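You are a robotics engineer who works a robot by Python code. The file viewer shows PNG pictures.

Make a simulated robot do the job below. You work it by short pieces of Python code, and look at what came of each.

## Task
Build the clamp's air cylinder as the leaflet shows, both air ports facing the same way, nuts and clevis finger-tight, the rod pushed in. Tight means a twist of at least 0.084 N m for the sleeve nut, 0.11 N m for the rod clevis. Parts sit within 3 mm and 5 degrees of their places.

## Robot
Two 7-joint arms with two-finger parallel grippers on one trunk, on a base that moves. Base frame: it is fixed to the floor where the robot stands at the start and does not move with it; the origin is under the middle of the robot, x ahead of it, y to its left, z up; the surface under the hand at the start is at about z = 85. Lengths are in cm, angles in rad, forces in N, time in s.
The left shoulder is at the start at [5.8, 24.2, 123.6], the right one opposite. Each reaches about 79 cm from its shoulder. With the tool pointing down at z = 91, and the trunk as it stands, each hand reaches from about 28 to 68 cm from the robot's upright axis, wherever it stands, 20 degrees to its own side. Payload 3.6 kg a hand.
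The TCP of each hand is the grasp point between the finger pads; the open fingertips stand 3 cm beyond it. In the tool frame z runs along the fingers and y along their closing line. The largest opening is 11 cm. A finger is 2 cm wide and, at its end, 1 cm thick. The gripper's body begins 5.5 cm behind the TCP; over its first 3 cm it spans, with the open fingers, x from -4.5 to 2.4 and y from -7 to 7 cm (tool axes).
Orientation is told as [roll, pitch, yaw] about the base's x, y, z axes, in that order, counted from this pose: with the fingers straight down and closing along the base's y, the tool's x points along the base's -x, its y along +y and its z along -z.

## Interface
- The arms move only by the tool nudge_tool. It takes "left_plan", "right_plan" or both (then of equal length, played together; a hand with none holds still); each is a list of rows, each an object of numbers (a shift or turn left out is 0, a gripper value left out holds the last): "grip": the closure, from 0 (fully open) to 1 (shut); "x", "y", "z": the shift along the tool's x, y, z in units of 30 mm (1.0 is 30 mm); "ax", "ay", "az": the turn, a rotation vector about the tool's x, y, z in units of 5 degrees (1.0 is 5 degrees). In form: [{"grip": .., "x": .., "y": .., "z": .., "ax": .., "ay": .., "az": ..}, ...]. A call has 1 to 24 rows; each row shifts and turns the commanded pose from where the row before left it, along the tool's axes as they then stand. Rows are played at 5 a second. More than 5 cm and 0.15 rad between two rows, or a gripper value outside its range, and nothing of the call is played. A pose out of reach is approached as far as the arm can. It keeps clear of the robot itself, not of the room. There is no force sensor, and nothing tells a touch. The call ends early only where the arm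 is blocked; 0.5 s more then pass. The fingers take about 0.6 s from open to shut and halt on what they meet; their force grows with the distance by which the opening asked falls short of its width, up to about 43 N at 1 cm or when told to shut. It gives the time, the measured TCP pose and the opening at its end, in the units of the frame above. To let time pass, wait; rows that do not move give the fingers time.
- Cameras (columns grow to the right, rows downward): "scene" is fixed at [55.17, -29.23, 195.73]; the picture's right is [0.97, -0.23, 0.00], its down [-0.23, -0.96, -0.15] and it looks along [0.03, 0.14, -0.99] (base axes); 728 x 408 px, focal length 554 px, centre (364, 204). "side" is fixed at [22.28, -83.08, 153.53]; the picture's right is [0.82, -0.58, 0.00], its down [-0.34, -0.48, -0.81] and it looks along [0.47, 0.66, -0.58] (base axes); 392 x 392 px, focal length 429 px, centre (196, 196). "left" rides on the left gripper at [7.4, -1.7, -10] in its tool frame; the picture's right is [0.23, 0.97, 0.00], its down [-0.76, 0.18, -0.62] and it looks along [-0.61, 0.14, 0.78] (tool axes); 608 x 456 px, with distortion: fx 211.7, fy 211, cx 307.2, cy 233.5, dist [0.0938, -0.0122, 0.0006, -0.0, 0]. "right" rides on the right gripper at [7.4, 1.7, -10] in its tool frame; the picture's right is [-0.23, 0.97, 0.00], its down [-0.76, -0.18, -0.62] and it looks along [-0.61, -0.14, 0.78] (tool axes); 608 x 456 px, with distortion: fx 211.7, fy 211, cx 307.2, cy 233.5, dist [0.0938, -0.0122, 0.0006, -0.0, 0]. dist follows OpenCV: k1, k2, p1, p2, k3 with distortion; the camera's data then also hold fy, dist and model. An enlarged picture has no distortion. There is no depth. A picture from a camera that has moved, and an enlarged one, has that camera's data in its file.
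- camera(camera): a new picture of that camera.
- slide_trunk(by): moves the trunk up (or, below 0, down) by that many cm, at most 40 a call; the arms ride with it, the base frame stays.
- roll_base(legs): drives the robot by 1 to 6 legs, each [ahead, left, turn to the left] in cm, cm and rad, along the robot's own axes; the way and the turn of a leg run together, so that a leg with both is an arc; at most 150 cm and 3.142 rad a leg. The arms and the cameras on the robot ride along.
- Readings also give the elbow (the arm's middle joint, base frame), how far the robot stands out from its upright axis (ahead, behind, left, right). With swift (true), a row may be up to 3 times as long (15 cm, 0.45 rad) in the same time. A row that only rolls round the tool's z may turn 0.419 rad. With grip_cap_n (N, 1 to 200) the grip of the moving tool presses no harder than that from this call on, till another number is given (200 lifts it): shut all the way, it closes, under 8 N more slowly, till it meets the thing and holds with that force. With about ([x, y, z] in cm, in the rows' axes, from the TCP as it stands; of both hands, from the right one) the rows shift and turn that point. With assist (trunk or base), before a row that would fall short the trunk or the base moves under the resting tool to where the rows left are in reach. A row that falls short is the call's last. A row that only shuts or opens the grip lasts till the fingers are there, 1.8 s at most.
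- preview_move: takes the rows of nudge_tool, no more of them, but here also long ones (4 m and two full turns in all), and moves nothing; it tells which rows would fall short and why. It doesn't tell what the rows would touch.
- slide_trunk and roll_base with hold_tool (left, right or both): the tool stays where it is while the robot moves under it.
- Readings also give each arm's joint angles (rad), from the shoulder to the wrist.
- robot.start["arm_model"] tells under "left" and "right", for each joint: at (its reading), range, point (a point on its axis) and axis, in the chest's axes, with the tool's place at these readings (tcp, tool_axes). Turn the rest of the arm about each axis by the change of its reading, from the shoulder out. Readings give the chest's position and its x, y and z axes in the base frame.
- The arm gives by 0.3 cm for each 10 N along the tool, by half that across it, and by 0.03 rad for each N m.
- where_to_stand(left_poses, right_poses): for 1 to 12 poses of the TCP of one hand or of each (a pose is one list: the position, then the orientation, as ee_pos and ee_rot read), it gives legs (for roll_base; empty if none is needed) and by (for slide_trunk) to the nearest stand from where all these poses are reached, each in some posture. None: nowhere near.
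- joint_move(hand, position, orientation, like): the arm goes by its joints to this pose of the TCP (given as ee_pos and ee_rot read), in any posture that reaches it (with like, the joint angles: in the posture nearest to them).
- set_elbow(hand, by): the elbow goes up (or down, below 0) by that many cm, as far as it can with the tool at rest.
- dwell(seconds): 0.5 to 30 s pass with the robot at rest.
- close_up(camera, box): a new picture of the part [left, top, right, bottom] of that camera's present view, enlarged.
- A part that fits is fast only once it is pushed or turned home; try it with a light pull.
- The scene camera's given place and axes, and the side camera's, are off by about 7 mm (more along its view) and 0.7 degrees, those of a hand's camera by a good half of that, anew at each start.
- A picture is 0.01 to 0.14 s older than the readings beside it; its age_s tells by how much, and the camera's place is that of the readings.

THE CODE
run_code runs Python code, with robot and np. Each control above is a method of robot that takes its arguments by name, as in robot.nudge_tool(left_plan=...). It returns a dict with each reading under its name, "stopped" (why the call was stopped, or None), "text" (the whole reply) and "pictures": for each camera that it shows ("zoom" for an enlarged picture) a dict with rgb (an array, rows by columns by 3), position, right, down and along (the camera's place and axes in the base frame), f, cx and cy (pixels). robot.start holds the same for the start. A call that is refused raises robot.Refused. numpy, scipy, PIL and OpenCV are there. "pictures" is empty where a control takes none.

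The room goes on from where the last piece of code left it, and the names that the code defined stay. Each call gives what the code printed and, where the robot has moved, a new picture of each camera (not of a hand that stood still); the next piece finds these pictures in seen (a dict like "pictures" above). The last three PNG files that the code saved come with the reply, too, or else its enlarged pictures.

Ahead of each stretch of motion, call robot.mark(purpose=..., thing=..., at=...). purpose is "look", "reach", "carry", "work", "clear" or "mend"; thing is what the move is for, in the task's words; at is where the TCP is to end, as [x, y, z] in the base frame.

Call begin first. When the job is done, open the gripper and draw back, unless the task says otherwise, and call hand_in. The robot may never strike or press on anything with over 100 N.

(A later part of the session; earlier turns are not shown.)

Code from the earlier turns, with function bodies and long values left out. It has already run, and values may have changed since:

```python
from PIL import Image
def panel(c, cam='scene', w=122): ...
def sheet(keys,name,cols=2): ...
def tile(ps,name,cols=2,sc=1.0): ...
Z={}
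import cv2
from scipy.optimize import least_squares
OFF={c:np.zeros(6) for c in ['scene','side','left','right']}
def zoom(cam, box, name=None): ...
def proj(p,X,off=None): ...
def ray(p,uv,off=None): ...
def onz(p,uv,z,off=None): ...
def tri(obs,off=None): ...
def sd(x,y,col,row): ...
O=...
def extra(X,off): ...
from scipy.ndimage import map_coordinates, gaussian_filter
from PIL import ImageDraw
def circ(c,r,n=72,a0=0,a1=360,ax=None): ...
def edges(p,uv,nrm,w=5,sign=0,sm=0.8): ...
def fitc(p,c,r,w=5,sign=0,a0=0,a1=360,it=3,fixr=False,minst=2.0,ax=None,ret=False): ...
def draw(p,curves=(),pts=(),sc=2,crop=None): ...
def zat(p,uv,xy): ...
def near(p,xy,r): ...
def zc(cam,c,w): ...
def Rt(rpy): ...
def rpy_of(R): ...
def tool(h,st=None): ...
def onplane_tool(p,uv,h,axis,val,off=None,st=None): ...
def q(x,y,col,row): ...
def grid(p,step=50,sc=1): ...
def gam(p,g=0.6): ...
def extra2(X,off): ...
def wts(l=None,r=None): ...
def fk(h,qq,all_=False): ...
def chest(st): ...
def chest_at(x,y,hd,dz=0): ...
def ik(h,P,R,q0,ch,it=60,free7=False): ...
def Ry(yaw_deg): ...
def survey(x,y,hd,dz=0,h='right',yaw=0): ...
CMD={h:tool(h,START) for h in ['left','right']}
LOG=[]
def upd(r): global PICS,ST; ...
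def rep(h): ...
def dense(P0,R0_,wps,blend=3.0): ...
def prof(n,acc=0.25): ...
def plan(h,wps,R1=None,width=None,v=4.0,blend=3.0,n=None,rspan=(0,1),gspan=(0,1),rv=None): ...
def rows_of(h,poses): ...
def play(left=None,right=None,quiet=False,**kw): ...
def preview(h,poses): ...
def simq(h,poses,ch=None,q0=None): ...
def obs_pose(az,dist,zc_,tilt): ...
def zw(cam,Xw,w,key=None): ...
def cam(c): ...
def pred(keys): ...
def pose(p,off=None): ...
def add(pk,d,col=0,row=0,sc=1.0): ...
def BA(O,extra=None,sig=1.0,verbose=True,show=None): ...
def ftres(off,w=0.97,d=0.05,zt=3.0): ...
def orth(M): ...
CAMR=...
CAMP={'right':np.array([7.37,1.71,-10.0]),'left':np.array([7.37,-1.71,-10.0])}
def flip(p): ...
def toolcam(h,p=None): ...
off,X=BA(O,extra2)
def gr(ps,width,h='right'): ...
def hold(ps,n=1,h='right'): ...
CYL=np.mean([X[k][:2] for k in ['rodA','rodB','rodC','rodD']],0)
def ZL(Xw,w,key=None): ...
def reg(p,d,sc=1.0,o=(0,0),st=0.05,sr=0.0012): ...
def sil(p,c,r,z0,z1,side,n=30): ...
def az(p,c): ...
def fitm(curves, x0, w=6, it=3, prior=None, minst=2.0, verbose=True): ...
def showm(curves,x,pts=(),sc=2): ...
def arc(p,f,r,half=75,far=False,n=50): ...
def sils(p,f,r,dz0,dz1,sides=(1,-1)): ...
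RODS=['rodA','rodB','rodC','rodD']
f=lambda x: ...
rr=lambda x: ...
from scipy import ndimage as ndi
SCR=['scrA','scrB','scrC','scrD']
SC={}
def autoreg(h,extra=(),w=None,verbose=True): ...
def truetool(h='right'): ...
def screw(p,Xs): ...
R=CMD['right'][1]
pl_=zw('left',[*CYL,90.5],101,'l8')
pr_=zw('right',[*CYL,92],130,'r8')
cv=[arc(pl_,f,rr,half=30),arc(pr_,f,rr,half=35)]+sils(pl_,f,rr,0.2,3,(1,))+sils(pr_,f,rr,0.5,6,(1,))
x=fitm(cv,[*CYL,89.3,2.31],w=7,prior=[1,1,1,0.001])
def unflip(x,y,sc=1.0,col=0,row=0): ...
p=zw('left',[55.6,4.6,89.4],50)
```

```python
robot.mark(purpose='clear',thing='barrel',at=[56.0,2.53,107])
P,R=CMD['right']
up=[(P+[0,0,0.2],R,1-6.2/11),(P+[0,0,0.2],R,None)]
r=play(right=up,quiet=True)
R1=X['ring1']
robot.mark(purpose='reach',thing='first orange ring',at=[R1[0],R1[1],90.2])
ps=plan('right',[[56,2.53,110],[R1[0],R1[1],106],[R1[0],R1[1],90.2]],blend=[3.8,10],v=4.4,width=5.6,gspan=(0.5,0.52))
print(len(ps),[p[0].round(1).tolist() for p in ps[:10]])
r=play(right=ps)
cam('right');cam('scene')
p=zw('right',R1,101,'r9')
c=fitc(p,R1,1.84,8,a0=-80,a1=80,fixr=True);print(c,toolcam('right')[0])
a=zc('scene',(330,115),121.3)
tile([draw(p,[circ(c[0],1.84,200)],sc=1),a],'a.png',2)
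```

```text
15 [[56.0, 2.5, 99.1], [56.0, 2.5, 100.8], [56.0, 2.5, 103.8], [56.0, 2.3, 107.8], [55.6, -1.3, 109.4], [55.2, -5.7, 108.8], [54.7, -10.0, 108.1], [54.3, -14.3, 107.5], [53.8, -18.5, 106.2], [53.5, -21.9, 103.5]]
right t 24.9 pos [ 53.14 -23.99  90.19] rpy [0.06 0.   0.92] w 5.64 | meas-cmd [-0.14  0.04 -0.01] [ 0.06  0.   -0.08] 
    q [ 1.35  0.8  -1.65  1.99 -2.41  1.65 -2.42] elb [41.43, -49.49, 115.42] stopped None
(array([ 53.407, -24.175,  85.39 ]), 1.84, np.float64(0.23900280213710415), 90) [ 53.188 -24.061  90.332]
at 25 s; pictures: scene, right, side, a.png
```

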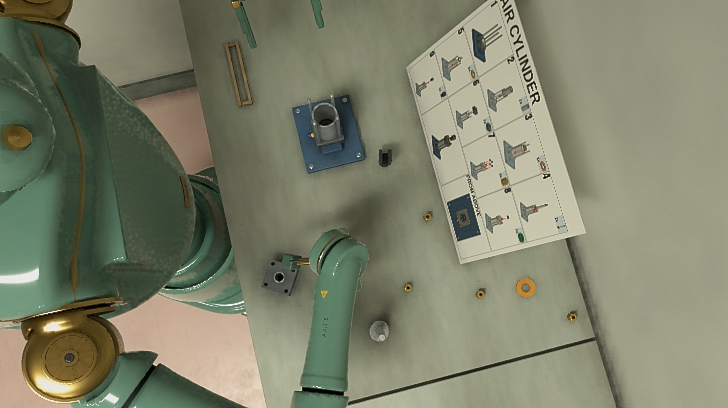

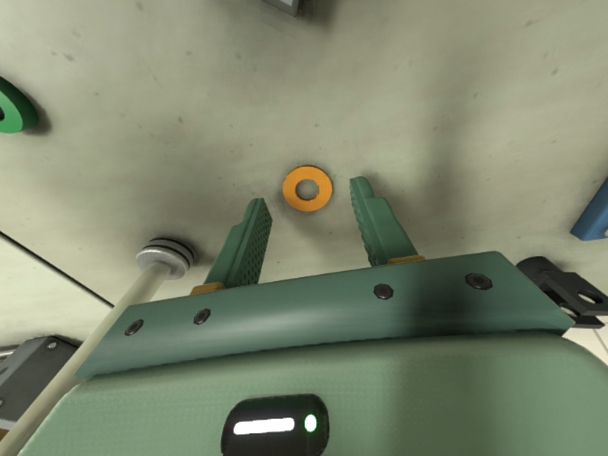

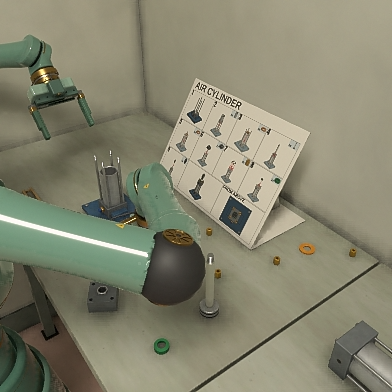

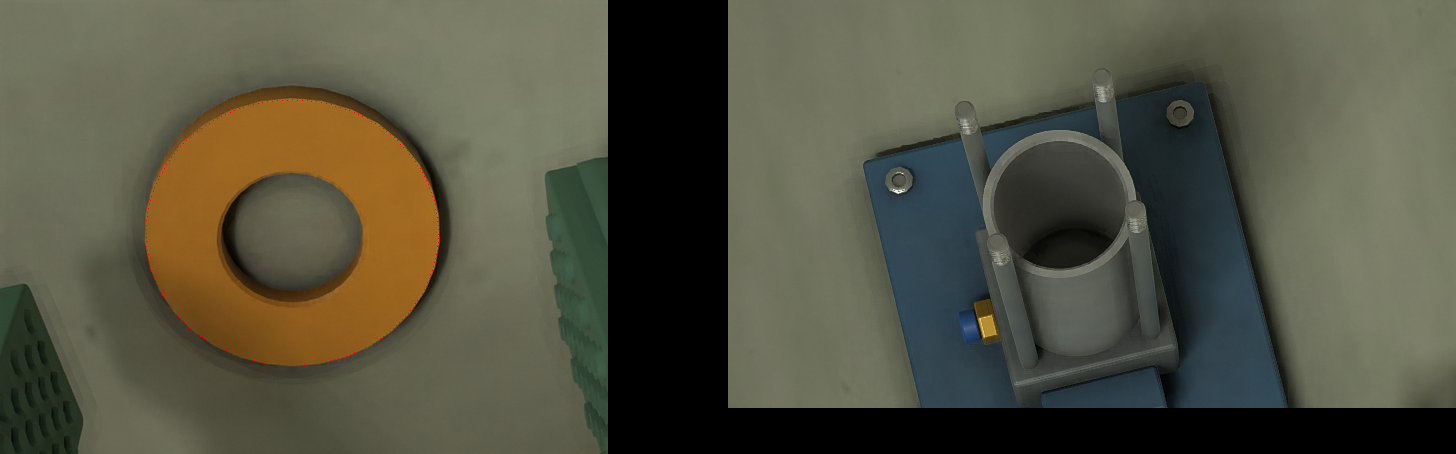

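```python
p=Z['r9']
cv=[arc(p,f,rr,half=170,far=True,n=120),arc(p,lambda x:x[:3]-[0,0,x[4]],rr,half=50)]
for r0 in (1.84,1.83):
    x=fitm(cv,[*c[0],r0,0.33],w=4,prior=[1,1,1,0.0001,1]); print(x[:3]-toolcam('right')[0])
zw('right',[*CYL,86],101)
p2=zw('right',[*X['prod'][:2],86.5],110,'r9p')
cv=[arc(p2,f,rr,half=60)]
tile([p2],'a.png',1)
```

```text
fit [ 53.344 -24.166  85.487   1.84    0.388] [(120, 0.25), (48, 0.24)]
[ 0.157 -0.105 -4.845]
fit [ 53.304 -24.157  85.567   1.83    0.385] [(120, 0.24), (48, 0.21)]
[ 0.116 -0.096 -4.766]
at 25 s; pictures: a.png
```

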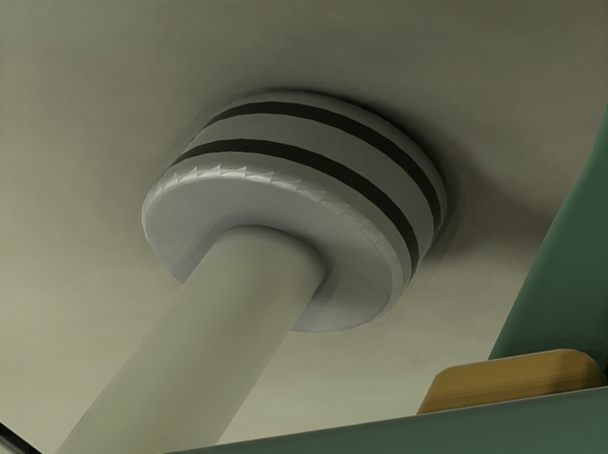

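```python
P,R=CMD['right']; T=np.array([P[0]+0.15,P[1]-0.1,88.09])
robot.mark(purpose='reach',thing='first orange ring',at=T.tolist())
ps=plan('right',[T],n=3); ps=[(a,b,1-4.8/11) for a,b,_ in ps]
r=play(right=gr(hold(ps),3.25),grip_cap_n=14)
cam('right')
p=zw('right',[T[0],T[1],85.4],101,'r10')
def ringfit(p,c0,th=0.39,rad=1.84):
    cv=[arc(p,f,rr,half=50,far=True),arc(p,lambda x:x[:3]-[0,0,th],rr,half=45),arc(p,f,rr,half=45)]
    x=fitm(cv,[*c0,rad],w=12,prior=[1,1,1,0.0001]); P,R=truetool(); print('ring top in tool',(x[:3]-P)@R)
    return cv,x
cv,x=ringfit(p,[T[0]-0.05,T[1],85.45])
tile(showm(cv,x),'a.png',1,0.6)
```

```text
right t 27.4 pos [ 53.4  -24.08  88.03] rpy [-0.06  0.29  0.86] w 3.51 | meas-cmd [-0.03  0.05 -0.06] [-0.06  0.29 -0.14] 
    q [ 1.31  0.78 -1.67  1.94 -2.42  1.61 -2.42] elb [41.12, -49.37, 114.51] stopped None
fit [ 53.635 -24.26   84.926   1.84 ] [(50, 0.5), (50, 0.75), (0, None)]
ring top in tool [-0.314 -0.088  3.221]
at 27 s; pictures: scene, right, side, a.png
```

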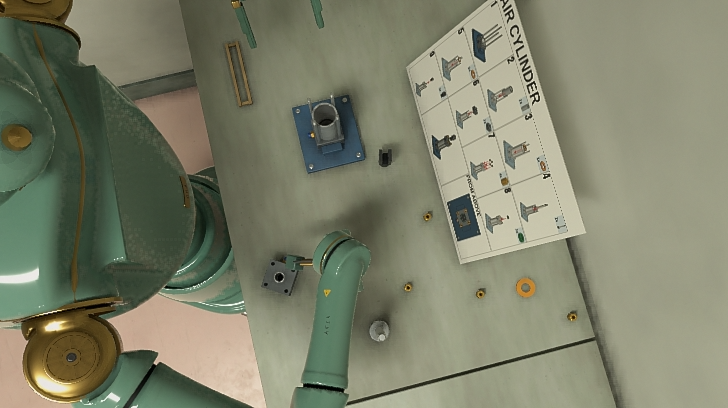

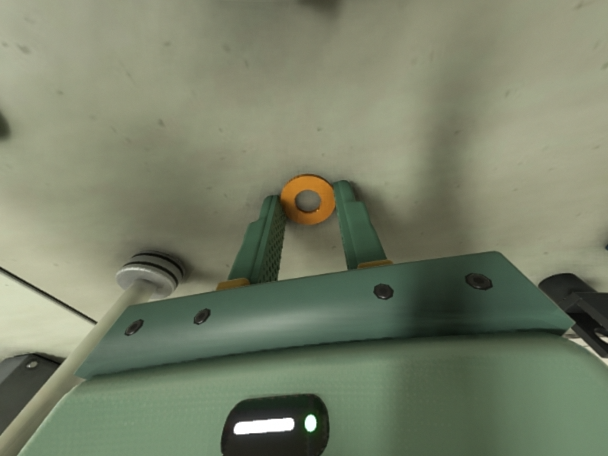

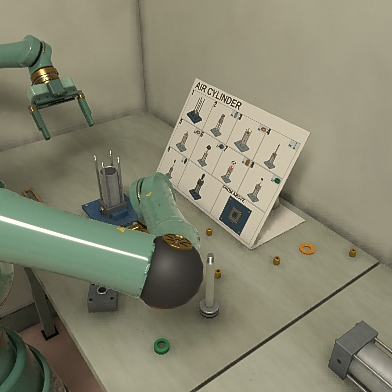

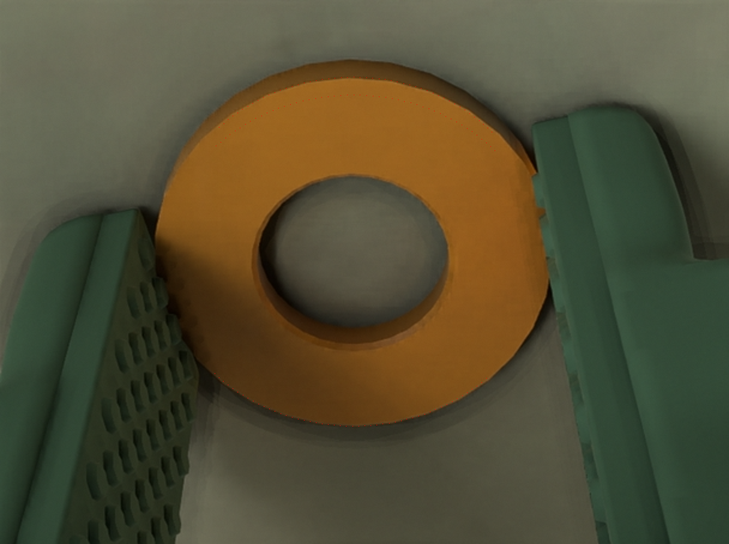

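```python
def draw(p,curves=(),pts=(),sc=2,crop=None):
    im=Image.fromarray((255*(p['rgb']/255.)**0.75).astype(np.uint8)).resize((p['rgb'].shape[1]*sc,p['rgb'].shape[0]*sc),Image.BICUBIC); d=ImageDraw.Draw(im)
    for cv in curves:
        for u in proj(p,cv)[::2]*sc: d.rectangle([u[0]-1,u[1]-1,u[0],u[1]],fill=(255,0,0))
    for X_ in pts:
        u=proj(p,X_)*sc; d.line([u[0]-5,u[1],u[0]+5,u[1]],fill=(255,0,255)); d.line([u[0],u[1]-5,u[0],u[1]+5],fill=(255,0,255))
    if crop: im=im.crop([v*sc for v in crop])
    return im
P=CMD['right'][0]; T=np.array([55.97,2.55,101.9])
robot.mark(purpose='carry',thing='first orange ring',at=T.tolist())
ps=plan('right',[[P[0],P[1],106],[T[0],T[1],109.5],T],blend=[10,3],v=4.0)
r=play(right=ps)
cam('left');cam('right');autoreg('left');autoreg('right')
pl_=zw('left',[*CYL,98.8],101,'l11');pr_=zw('right',[*CYL,98.8],101,'r11')
tile([gam(pl_,0.7).rotate(180),gam(pr_,0.7)],'a.png',2,1.2)
print(truetool()[0])
```

```text
right t 31.5 pos [ 55.91   2.59 101.73] rpy [-0.06  0.29  0.86] w 3.51 | meas-cmd [-0.06  0.04 -0.17] [-0.06  0.29 -0.14] 
    q [ 1.6  -0.02 -1.56  1.44 -2.26  1.91 -2.31] elb [49.97, -25.69, 121.21] stopped None
reg left 1 [0.043 0.049 0.017] [-0.056  0.034  0.039] res [0.1 0.2]
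reg right 3 [0.04  0.055 0.028] [-0.065  0.004  0.09 ] res [-0.2  0.6  0.4  0.2 -0.  -0.6]
[ 55.952   2.515 101.879]
at 32 s; pictures: scene, right, side, a.png
```

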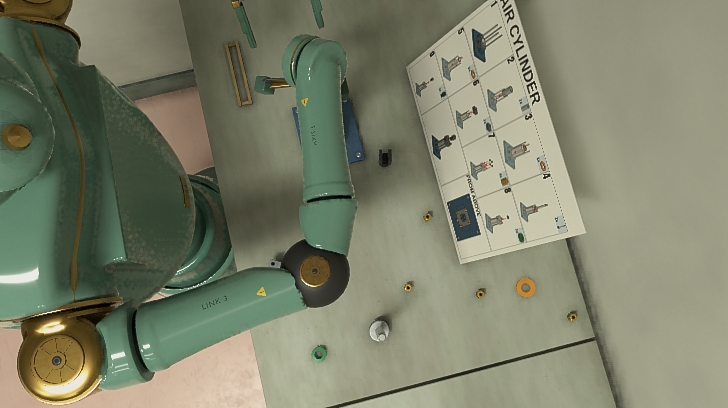

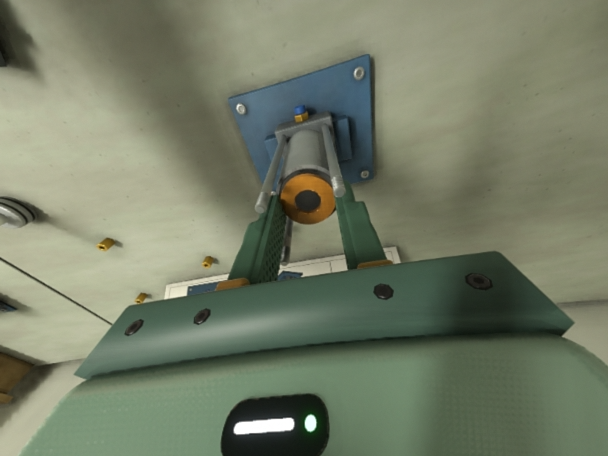

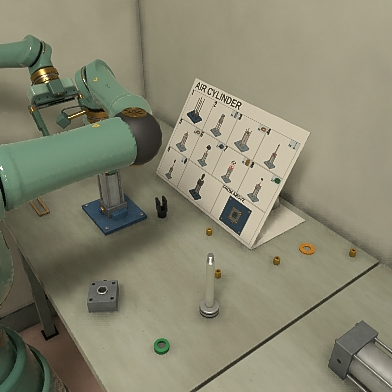

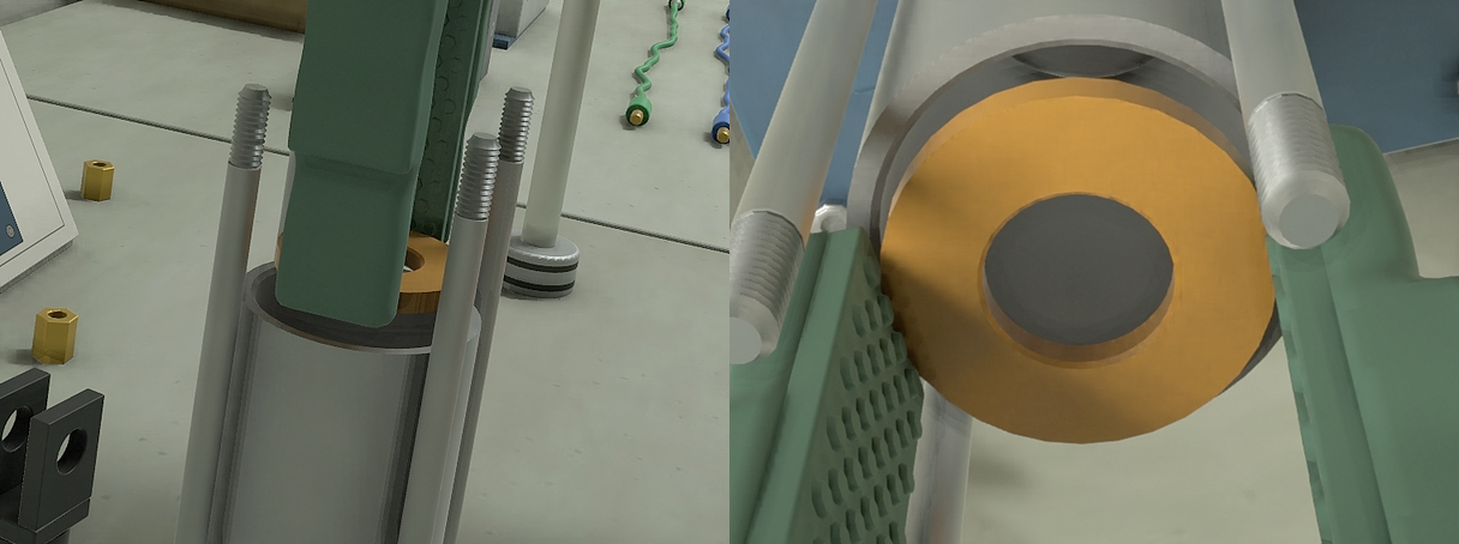

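```python
def arc2(p,f,r,a0,a1,n=50): return (p,lambda x:circ(f(x),r(x) if callable(r) else r,n,a0,a1))
fb=lambda x:x[:3]-[0,0,0.39]
c0=onz(pr_,(1078/1.2-608,276/1.2),99.2); print(c0)
cv=[arc2(pr_,f,rr,-45,45),arc2(pr_,fb,rr,140,230),arc2(pr_,f,rr,140,230),arc2(pl_,fb,rr,128,150),arc2(pl_,f,rr,128,150)]
x=fitm(cv,[*c0,1.84],w=5,prior=[1,1,1,0.01])
cv2_=[arc2(pr_,f,2.31,150,215),arc2(pl_,f,2.31,60,125)]+sils(pl_,f,2.31,-2,-0.1,(1,))
x2=fitm(cv2_,[*CYL,98.3],w=6)
print('ring-mouth',x[:3]-x2, 'ring in tool',(x[:3]-truetool()[0])@truetool()[1])
cva=cv+[(p,(lambda y,g=g:g(x2))) for p,g in cv2_]
tile(showm(cva,x,[X[k] for k in RODS]),'a.png',2,0.6)
```

```text
[55.78  2.53 99.2 ]
fit [55.753  2.527 99.322  1.852] [(23, 0.42), (11, 0.69), (6, 0.5), (25, 0.28), (28, 0.21)]
fit [55.985  2.519 98.271] [(43, 0.25), (50, 0.22), (22, 1.79)]
ring-mouth [-0.231  0.009  1.051] ring in tool [0.194 0.014 2.557]
at 32 s; pictures: a.png
```

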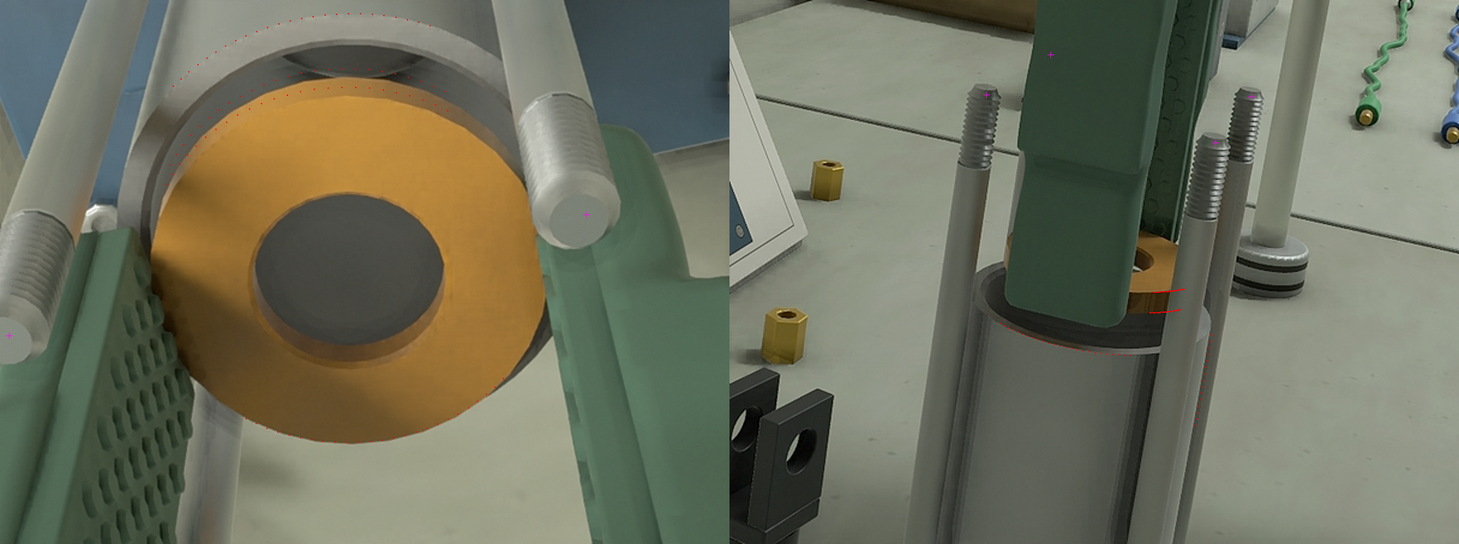

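```python
a=zw('left',X['rodB'],40,'l11B');b=zw('left',(X['rodA']+X['rodD'])/2,40,'l11A');c=zw('right',X['rodA'],50,'r11A');d=zw('right',X['rodD'],50,'r11D')
tile([draw(p,pts=[X[k] for k in RODS],sc=1) for p in (a,b,c,d)],'a.png',2)
pred(['l11B','l11A','r11A','r11D'])
```

```text
l11B {'rodB': [299.7, 219.3], 'rodC': [165.7, 303.2]}
l11A {'rodA': [338.7, 168.0], 'rodD': [263.5, 264.3]}
r11A {'scrB': [571.0, 5.7], 'rodA': [286.9, 226.3]}
r11D {'scrC': [444.7, 45.1], 'rodD': [286.1, 228.0]}
at 32 s; pictures: a.png
```

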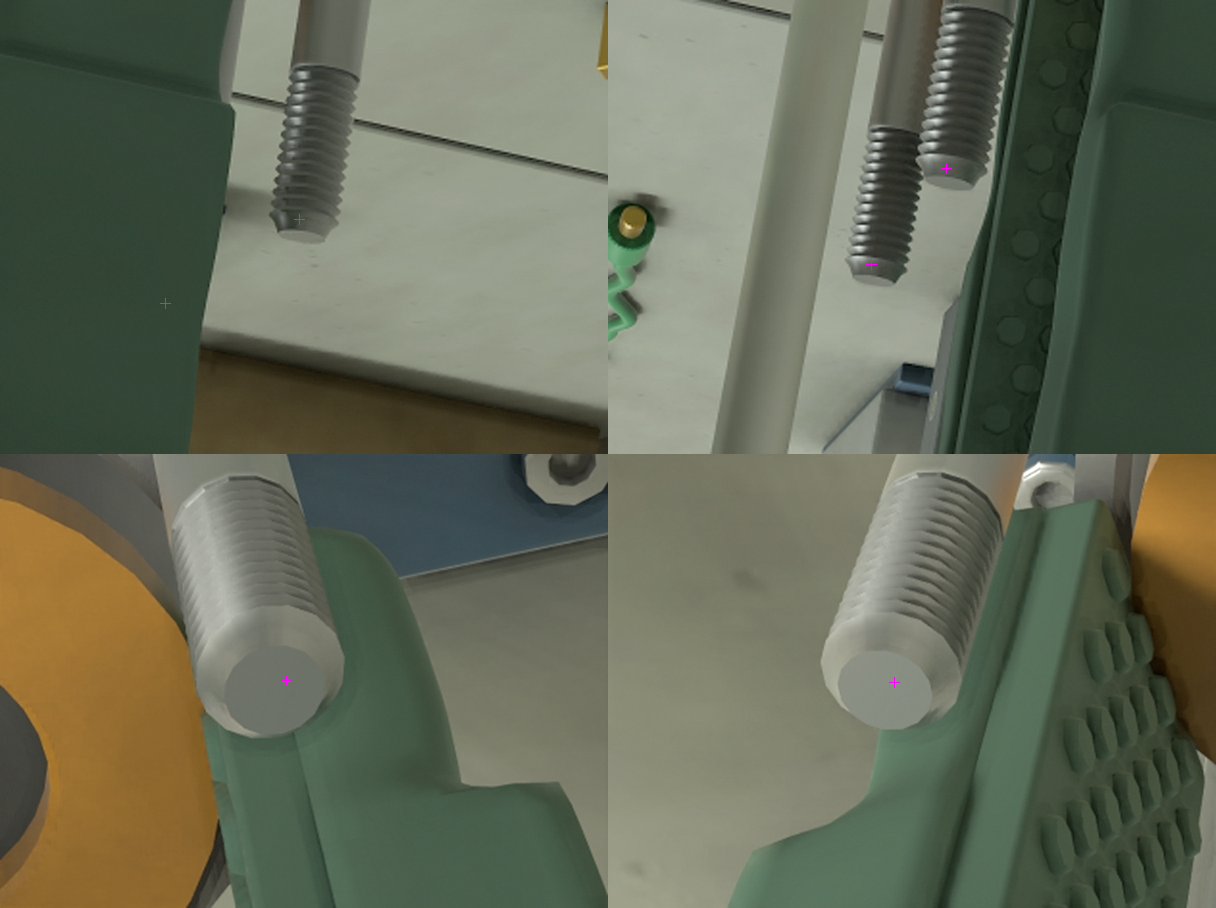

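```python
add('l11B',{'rodB':(301,236)});add('l11A',{'rodA':(949,183),'rodD':(874,279)},1,0)
add('r11A',{'rodA':(275,690)},0,1);add('r11D',{'rodD':(885,689)},1,1)
add('r6',{'rodA':(1194,79),'rodD':(941,144)},1,0,1.2)
def addscrews(h):
    for k in SCR:
        p=zw(h,SC[k],101); s_=screw(p,SC[k])
        if s_: key='%s_%d_%s'%(h,len(LOG),k); Z[key]=p; add(key,{'c'+k[-1]:s_[0]}); print(key)
addscrews('left');addscrews('right')
for pk in ['sc_base','sd_base','l_base','l1_base','r1_base','r2_base','l2_base','r_b','r6']:
    for k in SCR:
        s_=screw(Z[pk],SC[k])
        if s_: add(pk,{'c'+k[-1]:s_[0]})
print({k:len(O.get('c'+k,[])) for k in 'ABCD'})
def extra3(X,off):
    r=list(extra2(X,off)); z=np.array([X['c'+k][2] for k in 'ABCD']); r+=list((z-z.mean())/0.01)
    A,B,C,D=[X[k] for k in RODS]
    r+=list((A+C-B-D)/0.005); u=(B-A+C-D)[:2]/2; v=(A-D+B-C)[:2]/2
    r+=[(u[0]-v[1])/0.005,(u[1]+v[0])/0.005]
    return np.array(r)
off,X=BA(O,extra3,show=RODS+['cA','cB','cC','cD','spig','ring1','boss','h1','h2','h3','h4','prod','green','n1','n2','n3','n4','ring2']); OFF.update(off); print(ftres(off))
SC={k:X['c'+k[-1]] for k in SCR}
CYL=np.mean([X[k][:2] for k in RODS],0); print(CYL)
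```

```text
left_12_scrB
right_12_scrA
right_12_scrB
right_12_scrD
{'A': 6, 'B': 8, 'C': 6, 'D': 7}
scene [-0.114 -0.043  0.747] [ 0.256  0.47  -0.135]
side [-0.371  0.29  -0.383] [ 0.748 -0.047 -0.011]
left [ 0.281 -0.029  0.477] [ 0.045 -0.14   0.158]
right [ 0.052 -0.019  0.357] [-0.311 -0.451  0.108]
('left', 0) [ 0.     0.024 -0.021] [ 0.002  0.018 -0.002]
('left', 1) [ 0.009  0.007 -0.018] [ 0.005  0.026 -0.053]
('left', 2) [-0.023 -0.019  0.006] [ 0.006 -0.045 -0.004]
('left', 12) [ 0.024 -0.031  0.042] [-0.003 -0.01   0.076]
('right', 0) [-0.006  0.055  0.028] [-0.051 -0.056 -0.029]
('right', 1) [-0.011  0.005 -0.039] [0.093 0.047 0.022]
('right', 2) [ 0.033 -0.043 -0.012] [0.008 0.025 0.018]
('right', 6) [-0.045 -0.035 -0.004] [-0.015 -0.054  0.005]
('right', 12) [0.064 0.026 0.016] [-0.041  0.025 -0.007]
rodA [ 53.866   4.578 102.392] [0.6 0.9 0.4 1.1 0.3 0.6 1.  0.3 0.3 0.2]
rodB [ 57.957   4.65  102.388] [0.8 1.9 1.7 1.3 0.7 1.1 0.7 0.7]
rodC [ 58.032   0.557 102.378] [0.3 0.5 0.7 1.  0.3 0.4]
rodD [ 53.939   0.485 102.381] [1.  0.8 0.8 1.5 0.3 0.2 0.5 0.3 0.8]
cA [50.982  8.393 86.43 ] [0.7 0.4 0.7 0.5 0.7 1.4]
cB [60.754  8.577 86.427] [1.6 0.4 0.4 0.7 0.5 0.8 1.5 1. ]
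cC [60.964 -3.214 86.429] [0.6 0.3 0.5 0.1 0.4 0.4]
cD [51.188 -3.382 86.428] [0.1 0.6 0.5 0.9 0.3 0.4 0.8]
spig [55.932  2.572 89.731] [1.  0.3 0.6 1.2 0.5]
ring1 [ 53.258 -24.034  85.385] [0.3 0.5 0.6 0.4 0.8 0.6 0. ]
boss [ 40.788 -23.629  88.918] [0.3 0.4 1.4 0.6]
h1 [ 40.073 -20.832  88.511] [0.5 0.9 0.7 0.3]
h2 [ 43.576 -22.935  88.515] [0.2 0.2 0.8 0.3]
h3 [ 41.477 -26.448  88.51 ] [0.3 0.5 0.7 0.3]
h4 [ 37.974 -24.352  88.51 ] [0.3 0.2 0.3 0.1]
prod [ 56.99  -37.812 100.361] [0.3 0.4 0.5]
green [ 44.738 -39.542  85.871] [0.3 0.7 1.1 0.4]
n1 [ 71.362 -18.549  86.628] [0.9 0.5 0.2 0.1 0.2]
n2 [ 64.355 -31.109  86.624] [0.8 0.2 0.9 1.  0.4 0.4 0.5]
n3 [ 77.697 -35.551  86.628] [0.3 0.3 0.4 0.5]
n4 [ 93.977 -43.786  86.626] [0.3 0.3]
ring2 [ 86.887 -36.344  85.377] [0.7 0.8]
[ 0.772  0.002  0.224 -0.683 -2.098 -1.994 -1.507  2.039 -0.203  2.579 -0.809 -1.119 -0.138 -0.007  1.258  0.194]
[55.948  2.567]
at 32 s; pictures: 172_zoom.png, 173_zoom.png, 174_zoom.png
```

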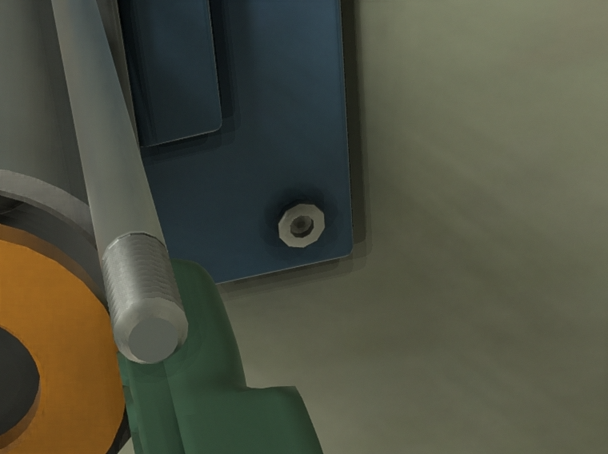

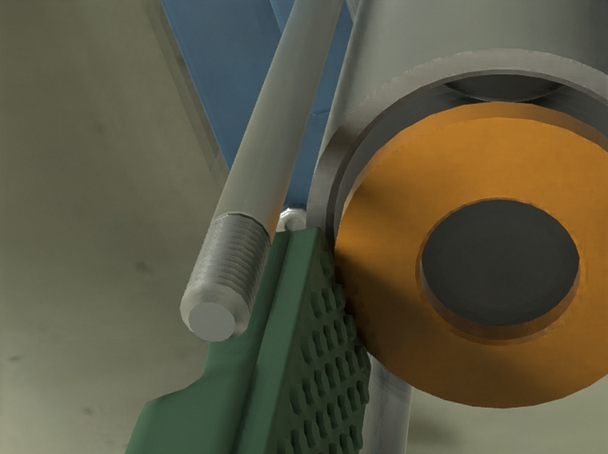

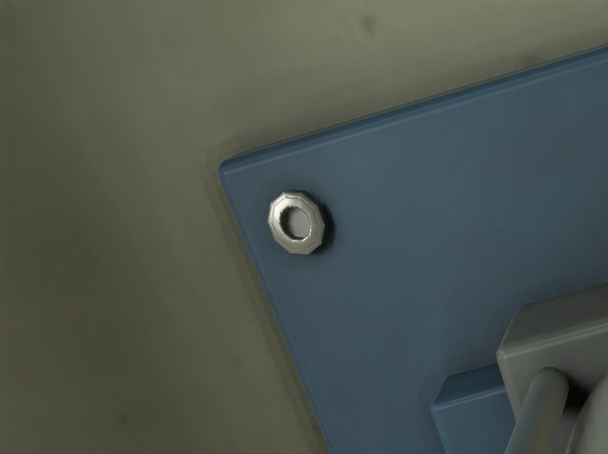

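```python
c0=onz(pr_,(1079/1.2-608,274/1.2),99.25); print(c0)
cv=[arc2(pr_,f,rr,-45,45),arc2(pr_,fb,rr,140,230),arc2(pr_,f,rr,140,230),arc2(pl_,fb,rr,128,147),arc2(pl_,f,rr,128,147)]
x=fitm(cv,[*c0,1.84],w=9,prior=[1,1,1,0.05])
cv2_=[arc2(pr_,f,2.31,150,215),arc2(pl_,f,2.31,60,125)]
x2=fitm(cv2_,[*CYL,98.3],w=6)
print('ring-mouth',x[:3]-x2, 'ring in tool',(x[:3]-truetool()[0])@truetool()[1],truetool()[0])
cva=cv+[(p,(lambda y,g=g:g(x2))) for p,g in cv2_]
tile(showm(cva,x,[X[k] for k in RODS]),'a.png',2,0.6)
```

```text
[55.696  2.59  99.25 ]
fit [55.721  2.586 99.252  1.904] [(50, 0.33), (13, 1.91), (41, 0.7), (30, 0.27), (31, 0.27)]
fit [55.941  2.561 98.289] [(42, 0.24), (50, 0.25)]
ring-mouth [-0.22   0.025  0.963] ring in tool [0.197 0.041 2.615] [ 55.924   2.55  101.867]
at 32 s; pictures: a.png
```

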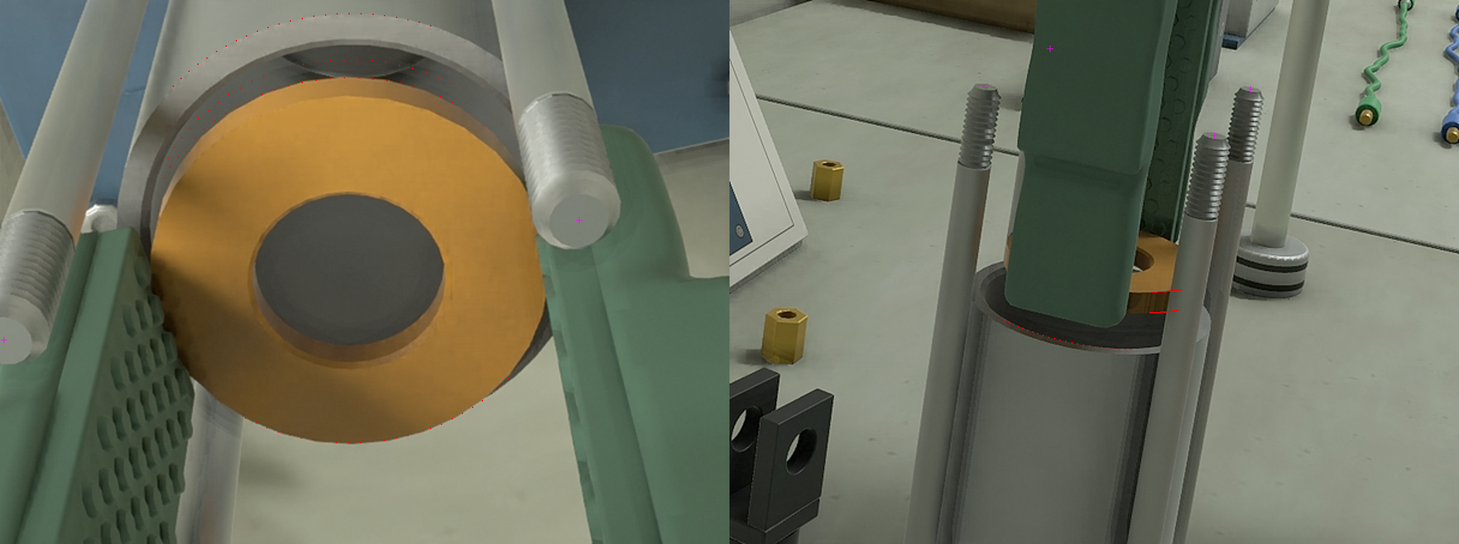

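```python
cv=[arc2(pr_,f,1.84,-50,50),arc2(pr_,fb,1.84,140,230),arc2(pr_,f,0.9,130,230),arc2(pl_,fb,1.84,128,147),arc2(pl_,f,1.84,128,147)]
x=fitm(cv,[55.80,2.58,99.25],w=6)
cv2_=[arc2(pr_,f,2.31,150,215),arc2(pr_,f,2.11,150,215)]
x2=fitm(cv2_,[*CYL,98.29],w=4,prior=[1,1,0.001])
print('ring-mouth',x[:3]-x2, 'ring in tool',(x[:3]-truetool()[0])@truetool()[1],truetool()[0])
cva=cv+[(p,(lambda y,g=g:g(x2))) for p,g in cv2_]
tile(showm(cva,x,[X[k] for k in RODS])[:1],'a.png',1,0.6)
```

```text
fit [55.843  2.558 99.172] [(47, 0.22), (50, 0.27), (38, 0.78), (45, 0.24), (49, 0.01)]
fit [55.958  2.601 98.29 ] [(32, 0.47), (34, 0.39)]
ring-mouth [-0.115 -0.043  0.882] ring in tool [0.075 0.011 2.695] [ 55.924   2.55  101.867]
at 32 s; pictures: a.png
```

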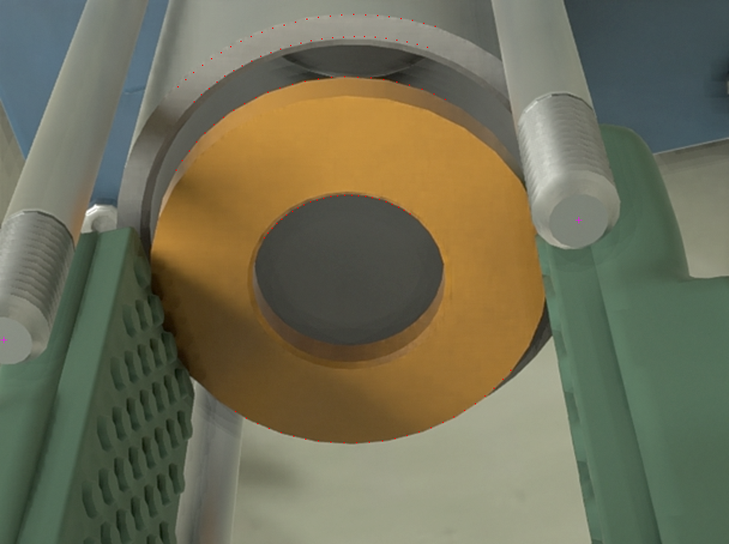

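```python
P,R=CMD['right']; T=P+[0.11,0.02,-0.5]
robot.mark(purpose='carry',thing='first orange ring',at=T.tolist())
r=play(right=[(P+[0.11,0.02,-0.25],R,None),(T,R,None),(T,R,None),(T,R,None),(T,R,1-4.6/11),(T,R,None)])
cam('left');cam('right');cam('scene')
pr_=zw('right',[*CYL,96],101,'r12')
tile([gam(pr_,0.5)],'a.png',1)
```

```text
right t 33.0 pos [ 56.07   2.63 101.28] rpy [-0.06  0.29  0.86] w 4.63 | meas-cmd [-0.01  0.06 -0.12] [-0.06  0.29 -0.14] 
    q [ 1.59 -0.02 -1.57  1.43 -2.26  1.9  -2.31] elb [49.68, -25.48, 120.92] stopped None
at 33 s; pictures: scene, right, side, a.png
```

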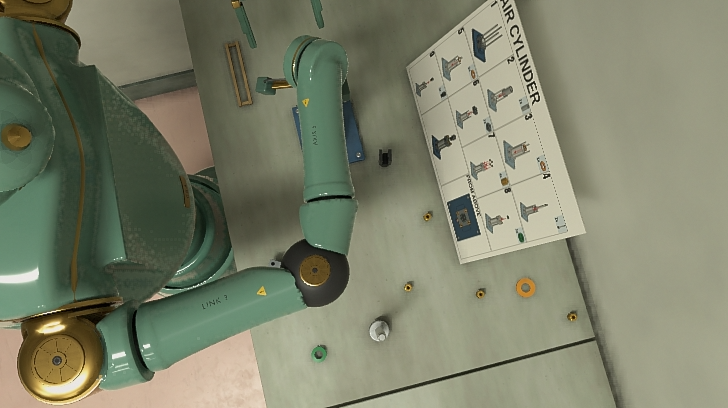

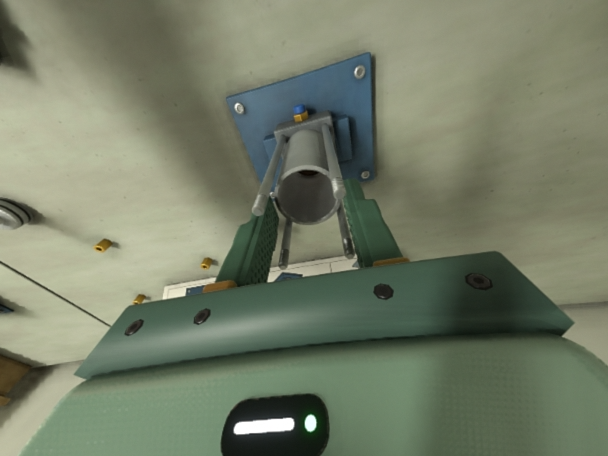

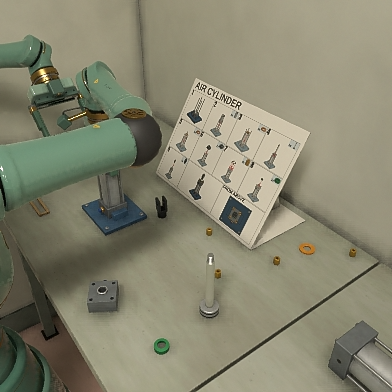

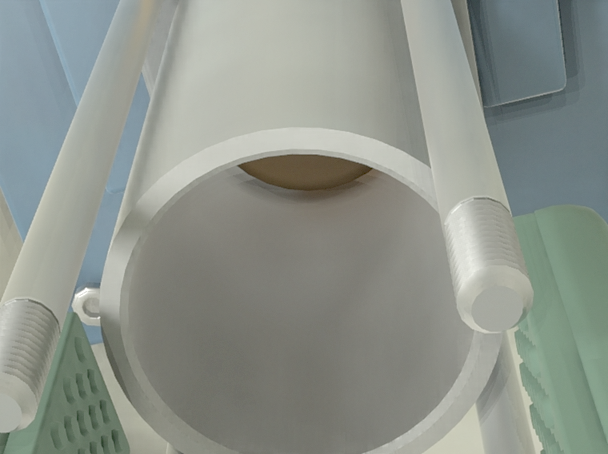

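```python
P,R=CMD['right']; PR=X['prod']; T=np.array([PR[0]+0.05,PR[1],99.0])
robot.mark(purpose='reach',thing='piston with rod',at=T.tolist())
ps=plan('right',[[P[0],P[1],109],[T[0],T[1],108],T],blend=[2.8,4],v=4.4)
r=play(right=ps)
cam('right');cam('scene')
p=zw('right',[PR[0],PR[1],97],140,'r13')
a=zc('scene',(326,120),60)
print(fitc(p,PR,0.48,10),toolcam('right')[0])
tile([draw(p,[circ(PR,0.48,60),circ([*PR[:2],98.7],0.8,60),circ([*PR[:2],86.8],1.97,200)],sc=1),gam(a,0.45)],'a.png',2)
```

```text
right t 36.7 pos [ 56.96 -37.87  99.  ] rpy [0.11 0.11 0.97] w 4.63 | meas-cmd [-0.08 -0.06  0.  ] [ 0.11  0.12 -0.03] 
    q [ 1.58  1.12 -1.64  1.9  -2.19  1.73 -2.9 ] elb [34.79, -56.07, 122.1] stopped None
(array([ 57.011, -37.826, 100.361]), np.float64(0.5507712058078207), np.float64(1.178485881436727), 82) [ 57.066 -37.781  98.889]
at 37 s; pictures: scene, right, side, a.png
```

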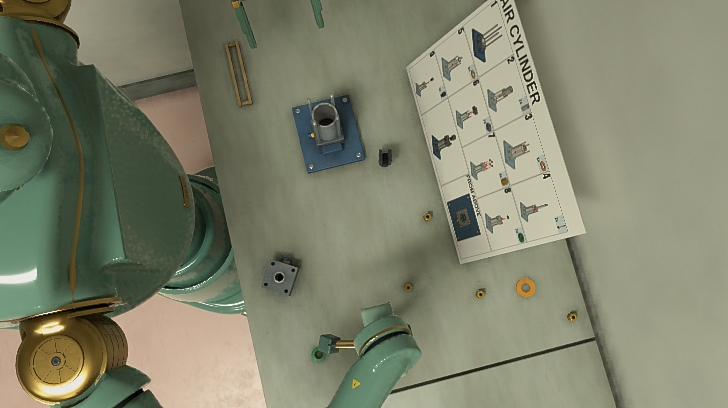

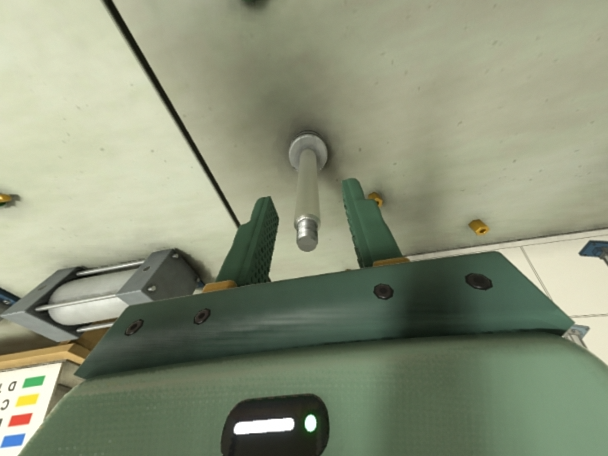

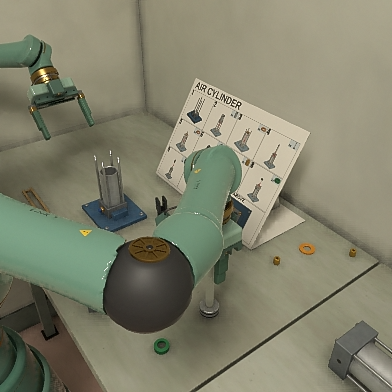

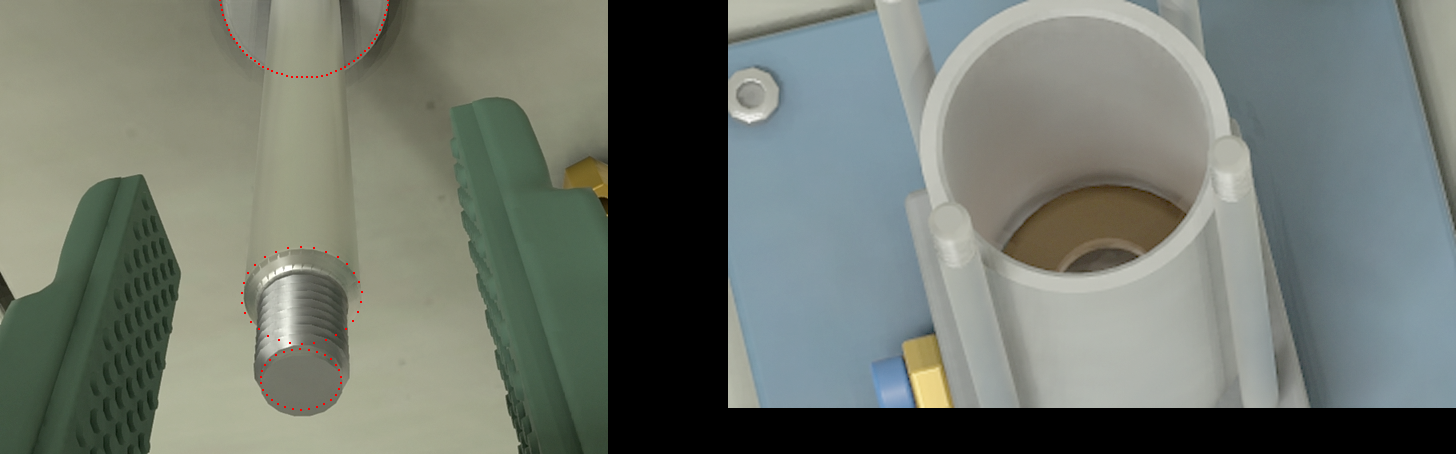

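```python
P,R=CMD['right']
r=play(right=[(P,R,1-2.3/11),(P,R,1-0.9/11)],grip_cap_n=25)
cam('right');p=zw('right',[PR[0],PR[1],95],140,'r14')
tile([draw(p,[circ(PR,0.5,60),circ([*PR[:2],86.8],1.97,200)],sc=1)],'a.png',1)
```

```text
right t 38.6 pos [ 56.91 -37.88  98.99] rpy [ 0.   -0.11  0.92] w 1.56 | meas-cmd [-0.13 -0.07 -0.01] [ 0.   -0.11 -0.08] 
    q [ 1.58  1.12 -1.64  1.91 -2.19  1.73 -2.89] elb [35.13, -56.28, 121.86] stopped None
at 39 s; pictures: scene, right, side, a.png
```

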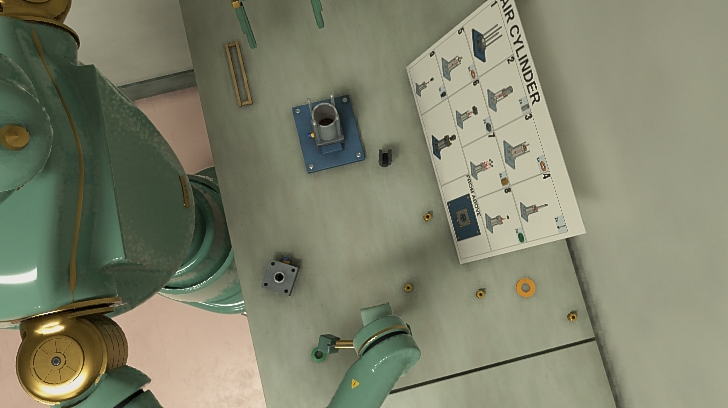

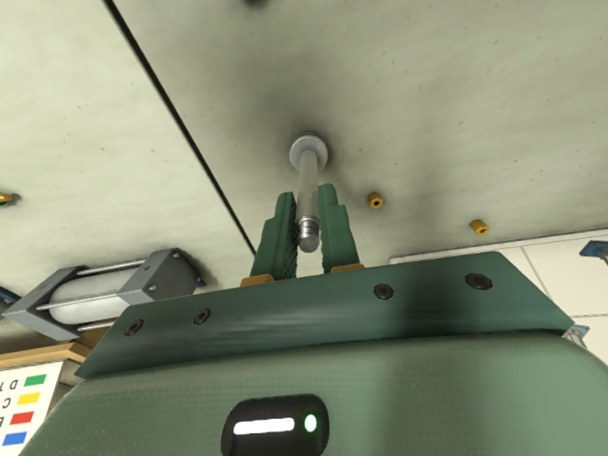

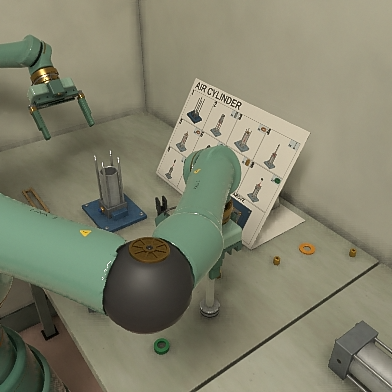

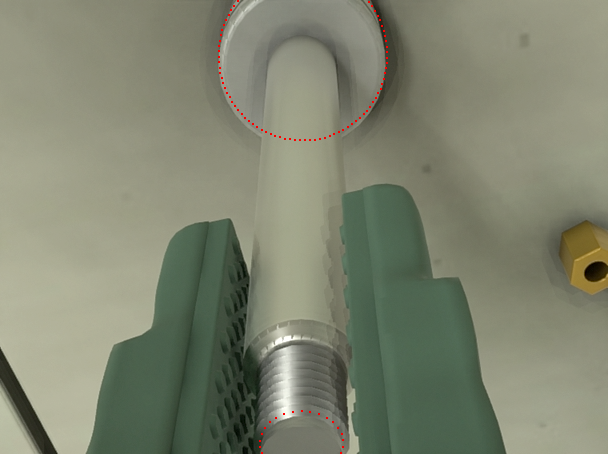

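```python
P,R=CMD['right']; T=np.array([56.0,2.55,116.9])
robot.mark(purpose='carry',thing='piston with rod',at=T.tolist())
ps=plan('right',[[P[0],P[1],117],[T[0],T[1],119.3],T],blend=[13,2.2],v=3.8)
r=play(right=ps)
cam('left');cam('right');autoreg('left');autoreg('right')
pl_=zw('left',[*CYL,103],101,'l15');pr_=zw('right',[*CYL,103],101,'r15')
c0=[*CYL,102.93]
tile([draw(pl_,[circ(c0,1.97,200)],[X[k] for k in RODS]).rotate(180),draw(pr_,[circ(c0,1.97,200)],[X[k] for k in RODS])],'a.png',2,0.6)
print(truetool()[0])
```

```text
right t 42.9 pos [ 55.87   2.6  116.94] rpy [0.   0.   0.92] w 1.56 | meas-cmd [-0.13  0.05  0.04] [ 0.    0.   -0.08] 
    q [ 1.92 -0.04 -1.48  1.35 -2.07  2.11 -2.46] elb [48.94, -25.17, 131.48] stopped None
reg left 1 [ 0.028 -0.018 -0.021] [0.03  0.033 0.011] res [ 0.1 -0.1]
reg right 4 [-0.062  0.013  0.084] [-0.065 -0.047 -0.092] res [-0.6  0.4  0.2 -0.6  0.1 -0.1  0.1  0.2]
[ 56.044   2.537 116.922]
at 43 s; pictures: scene, right, side, a.png
```

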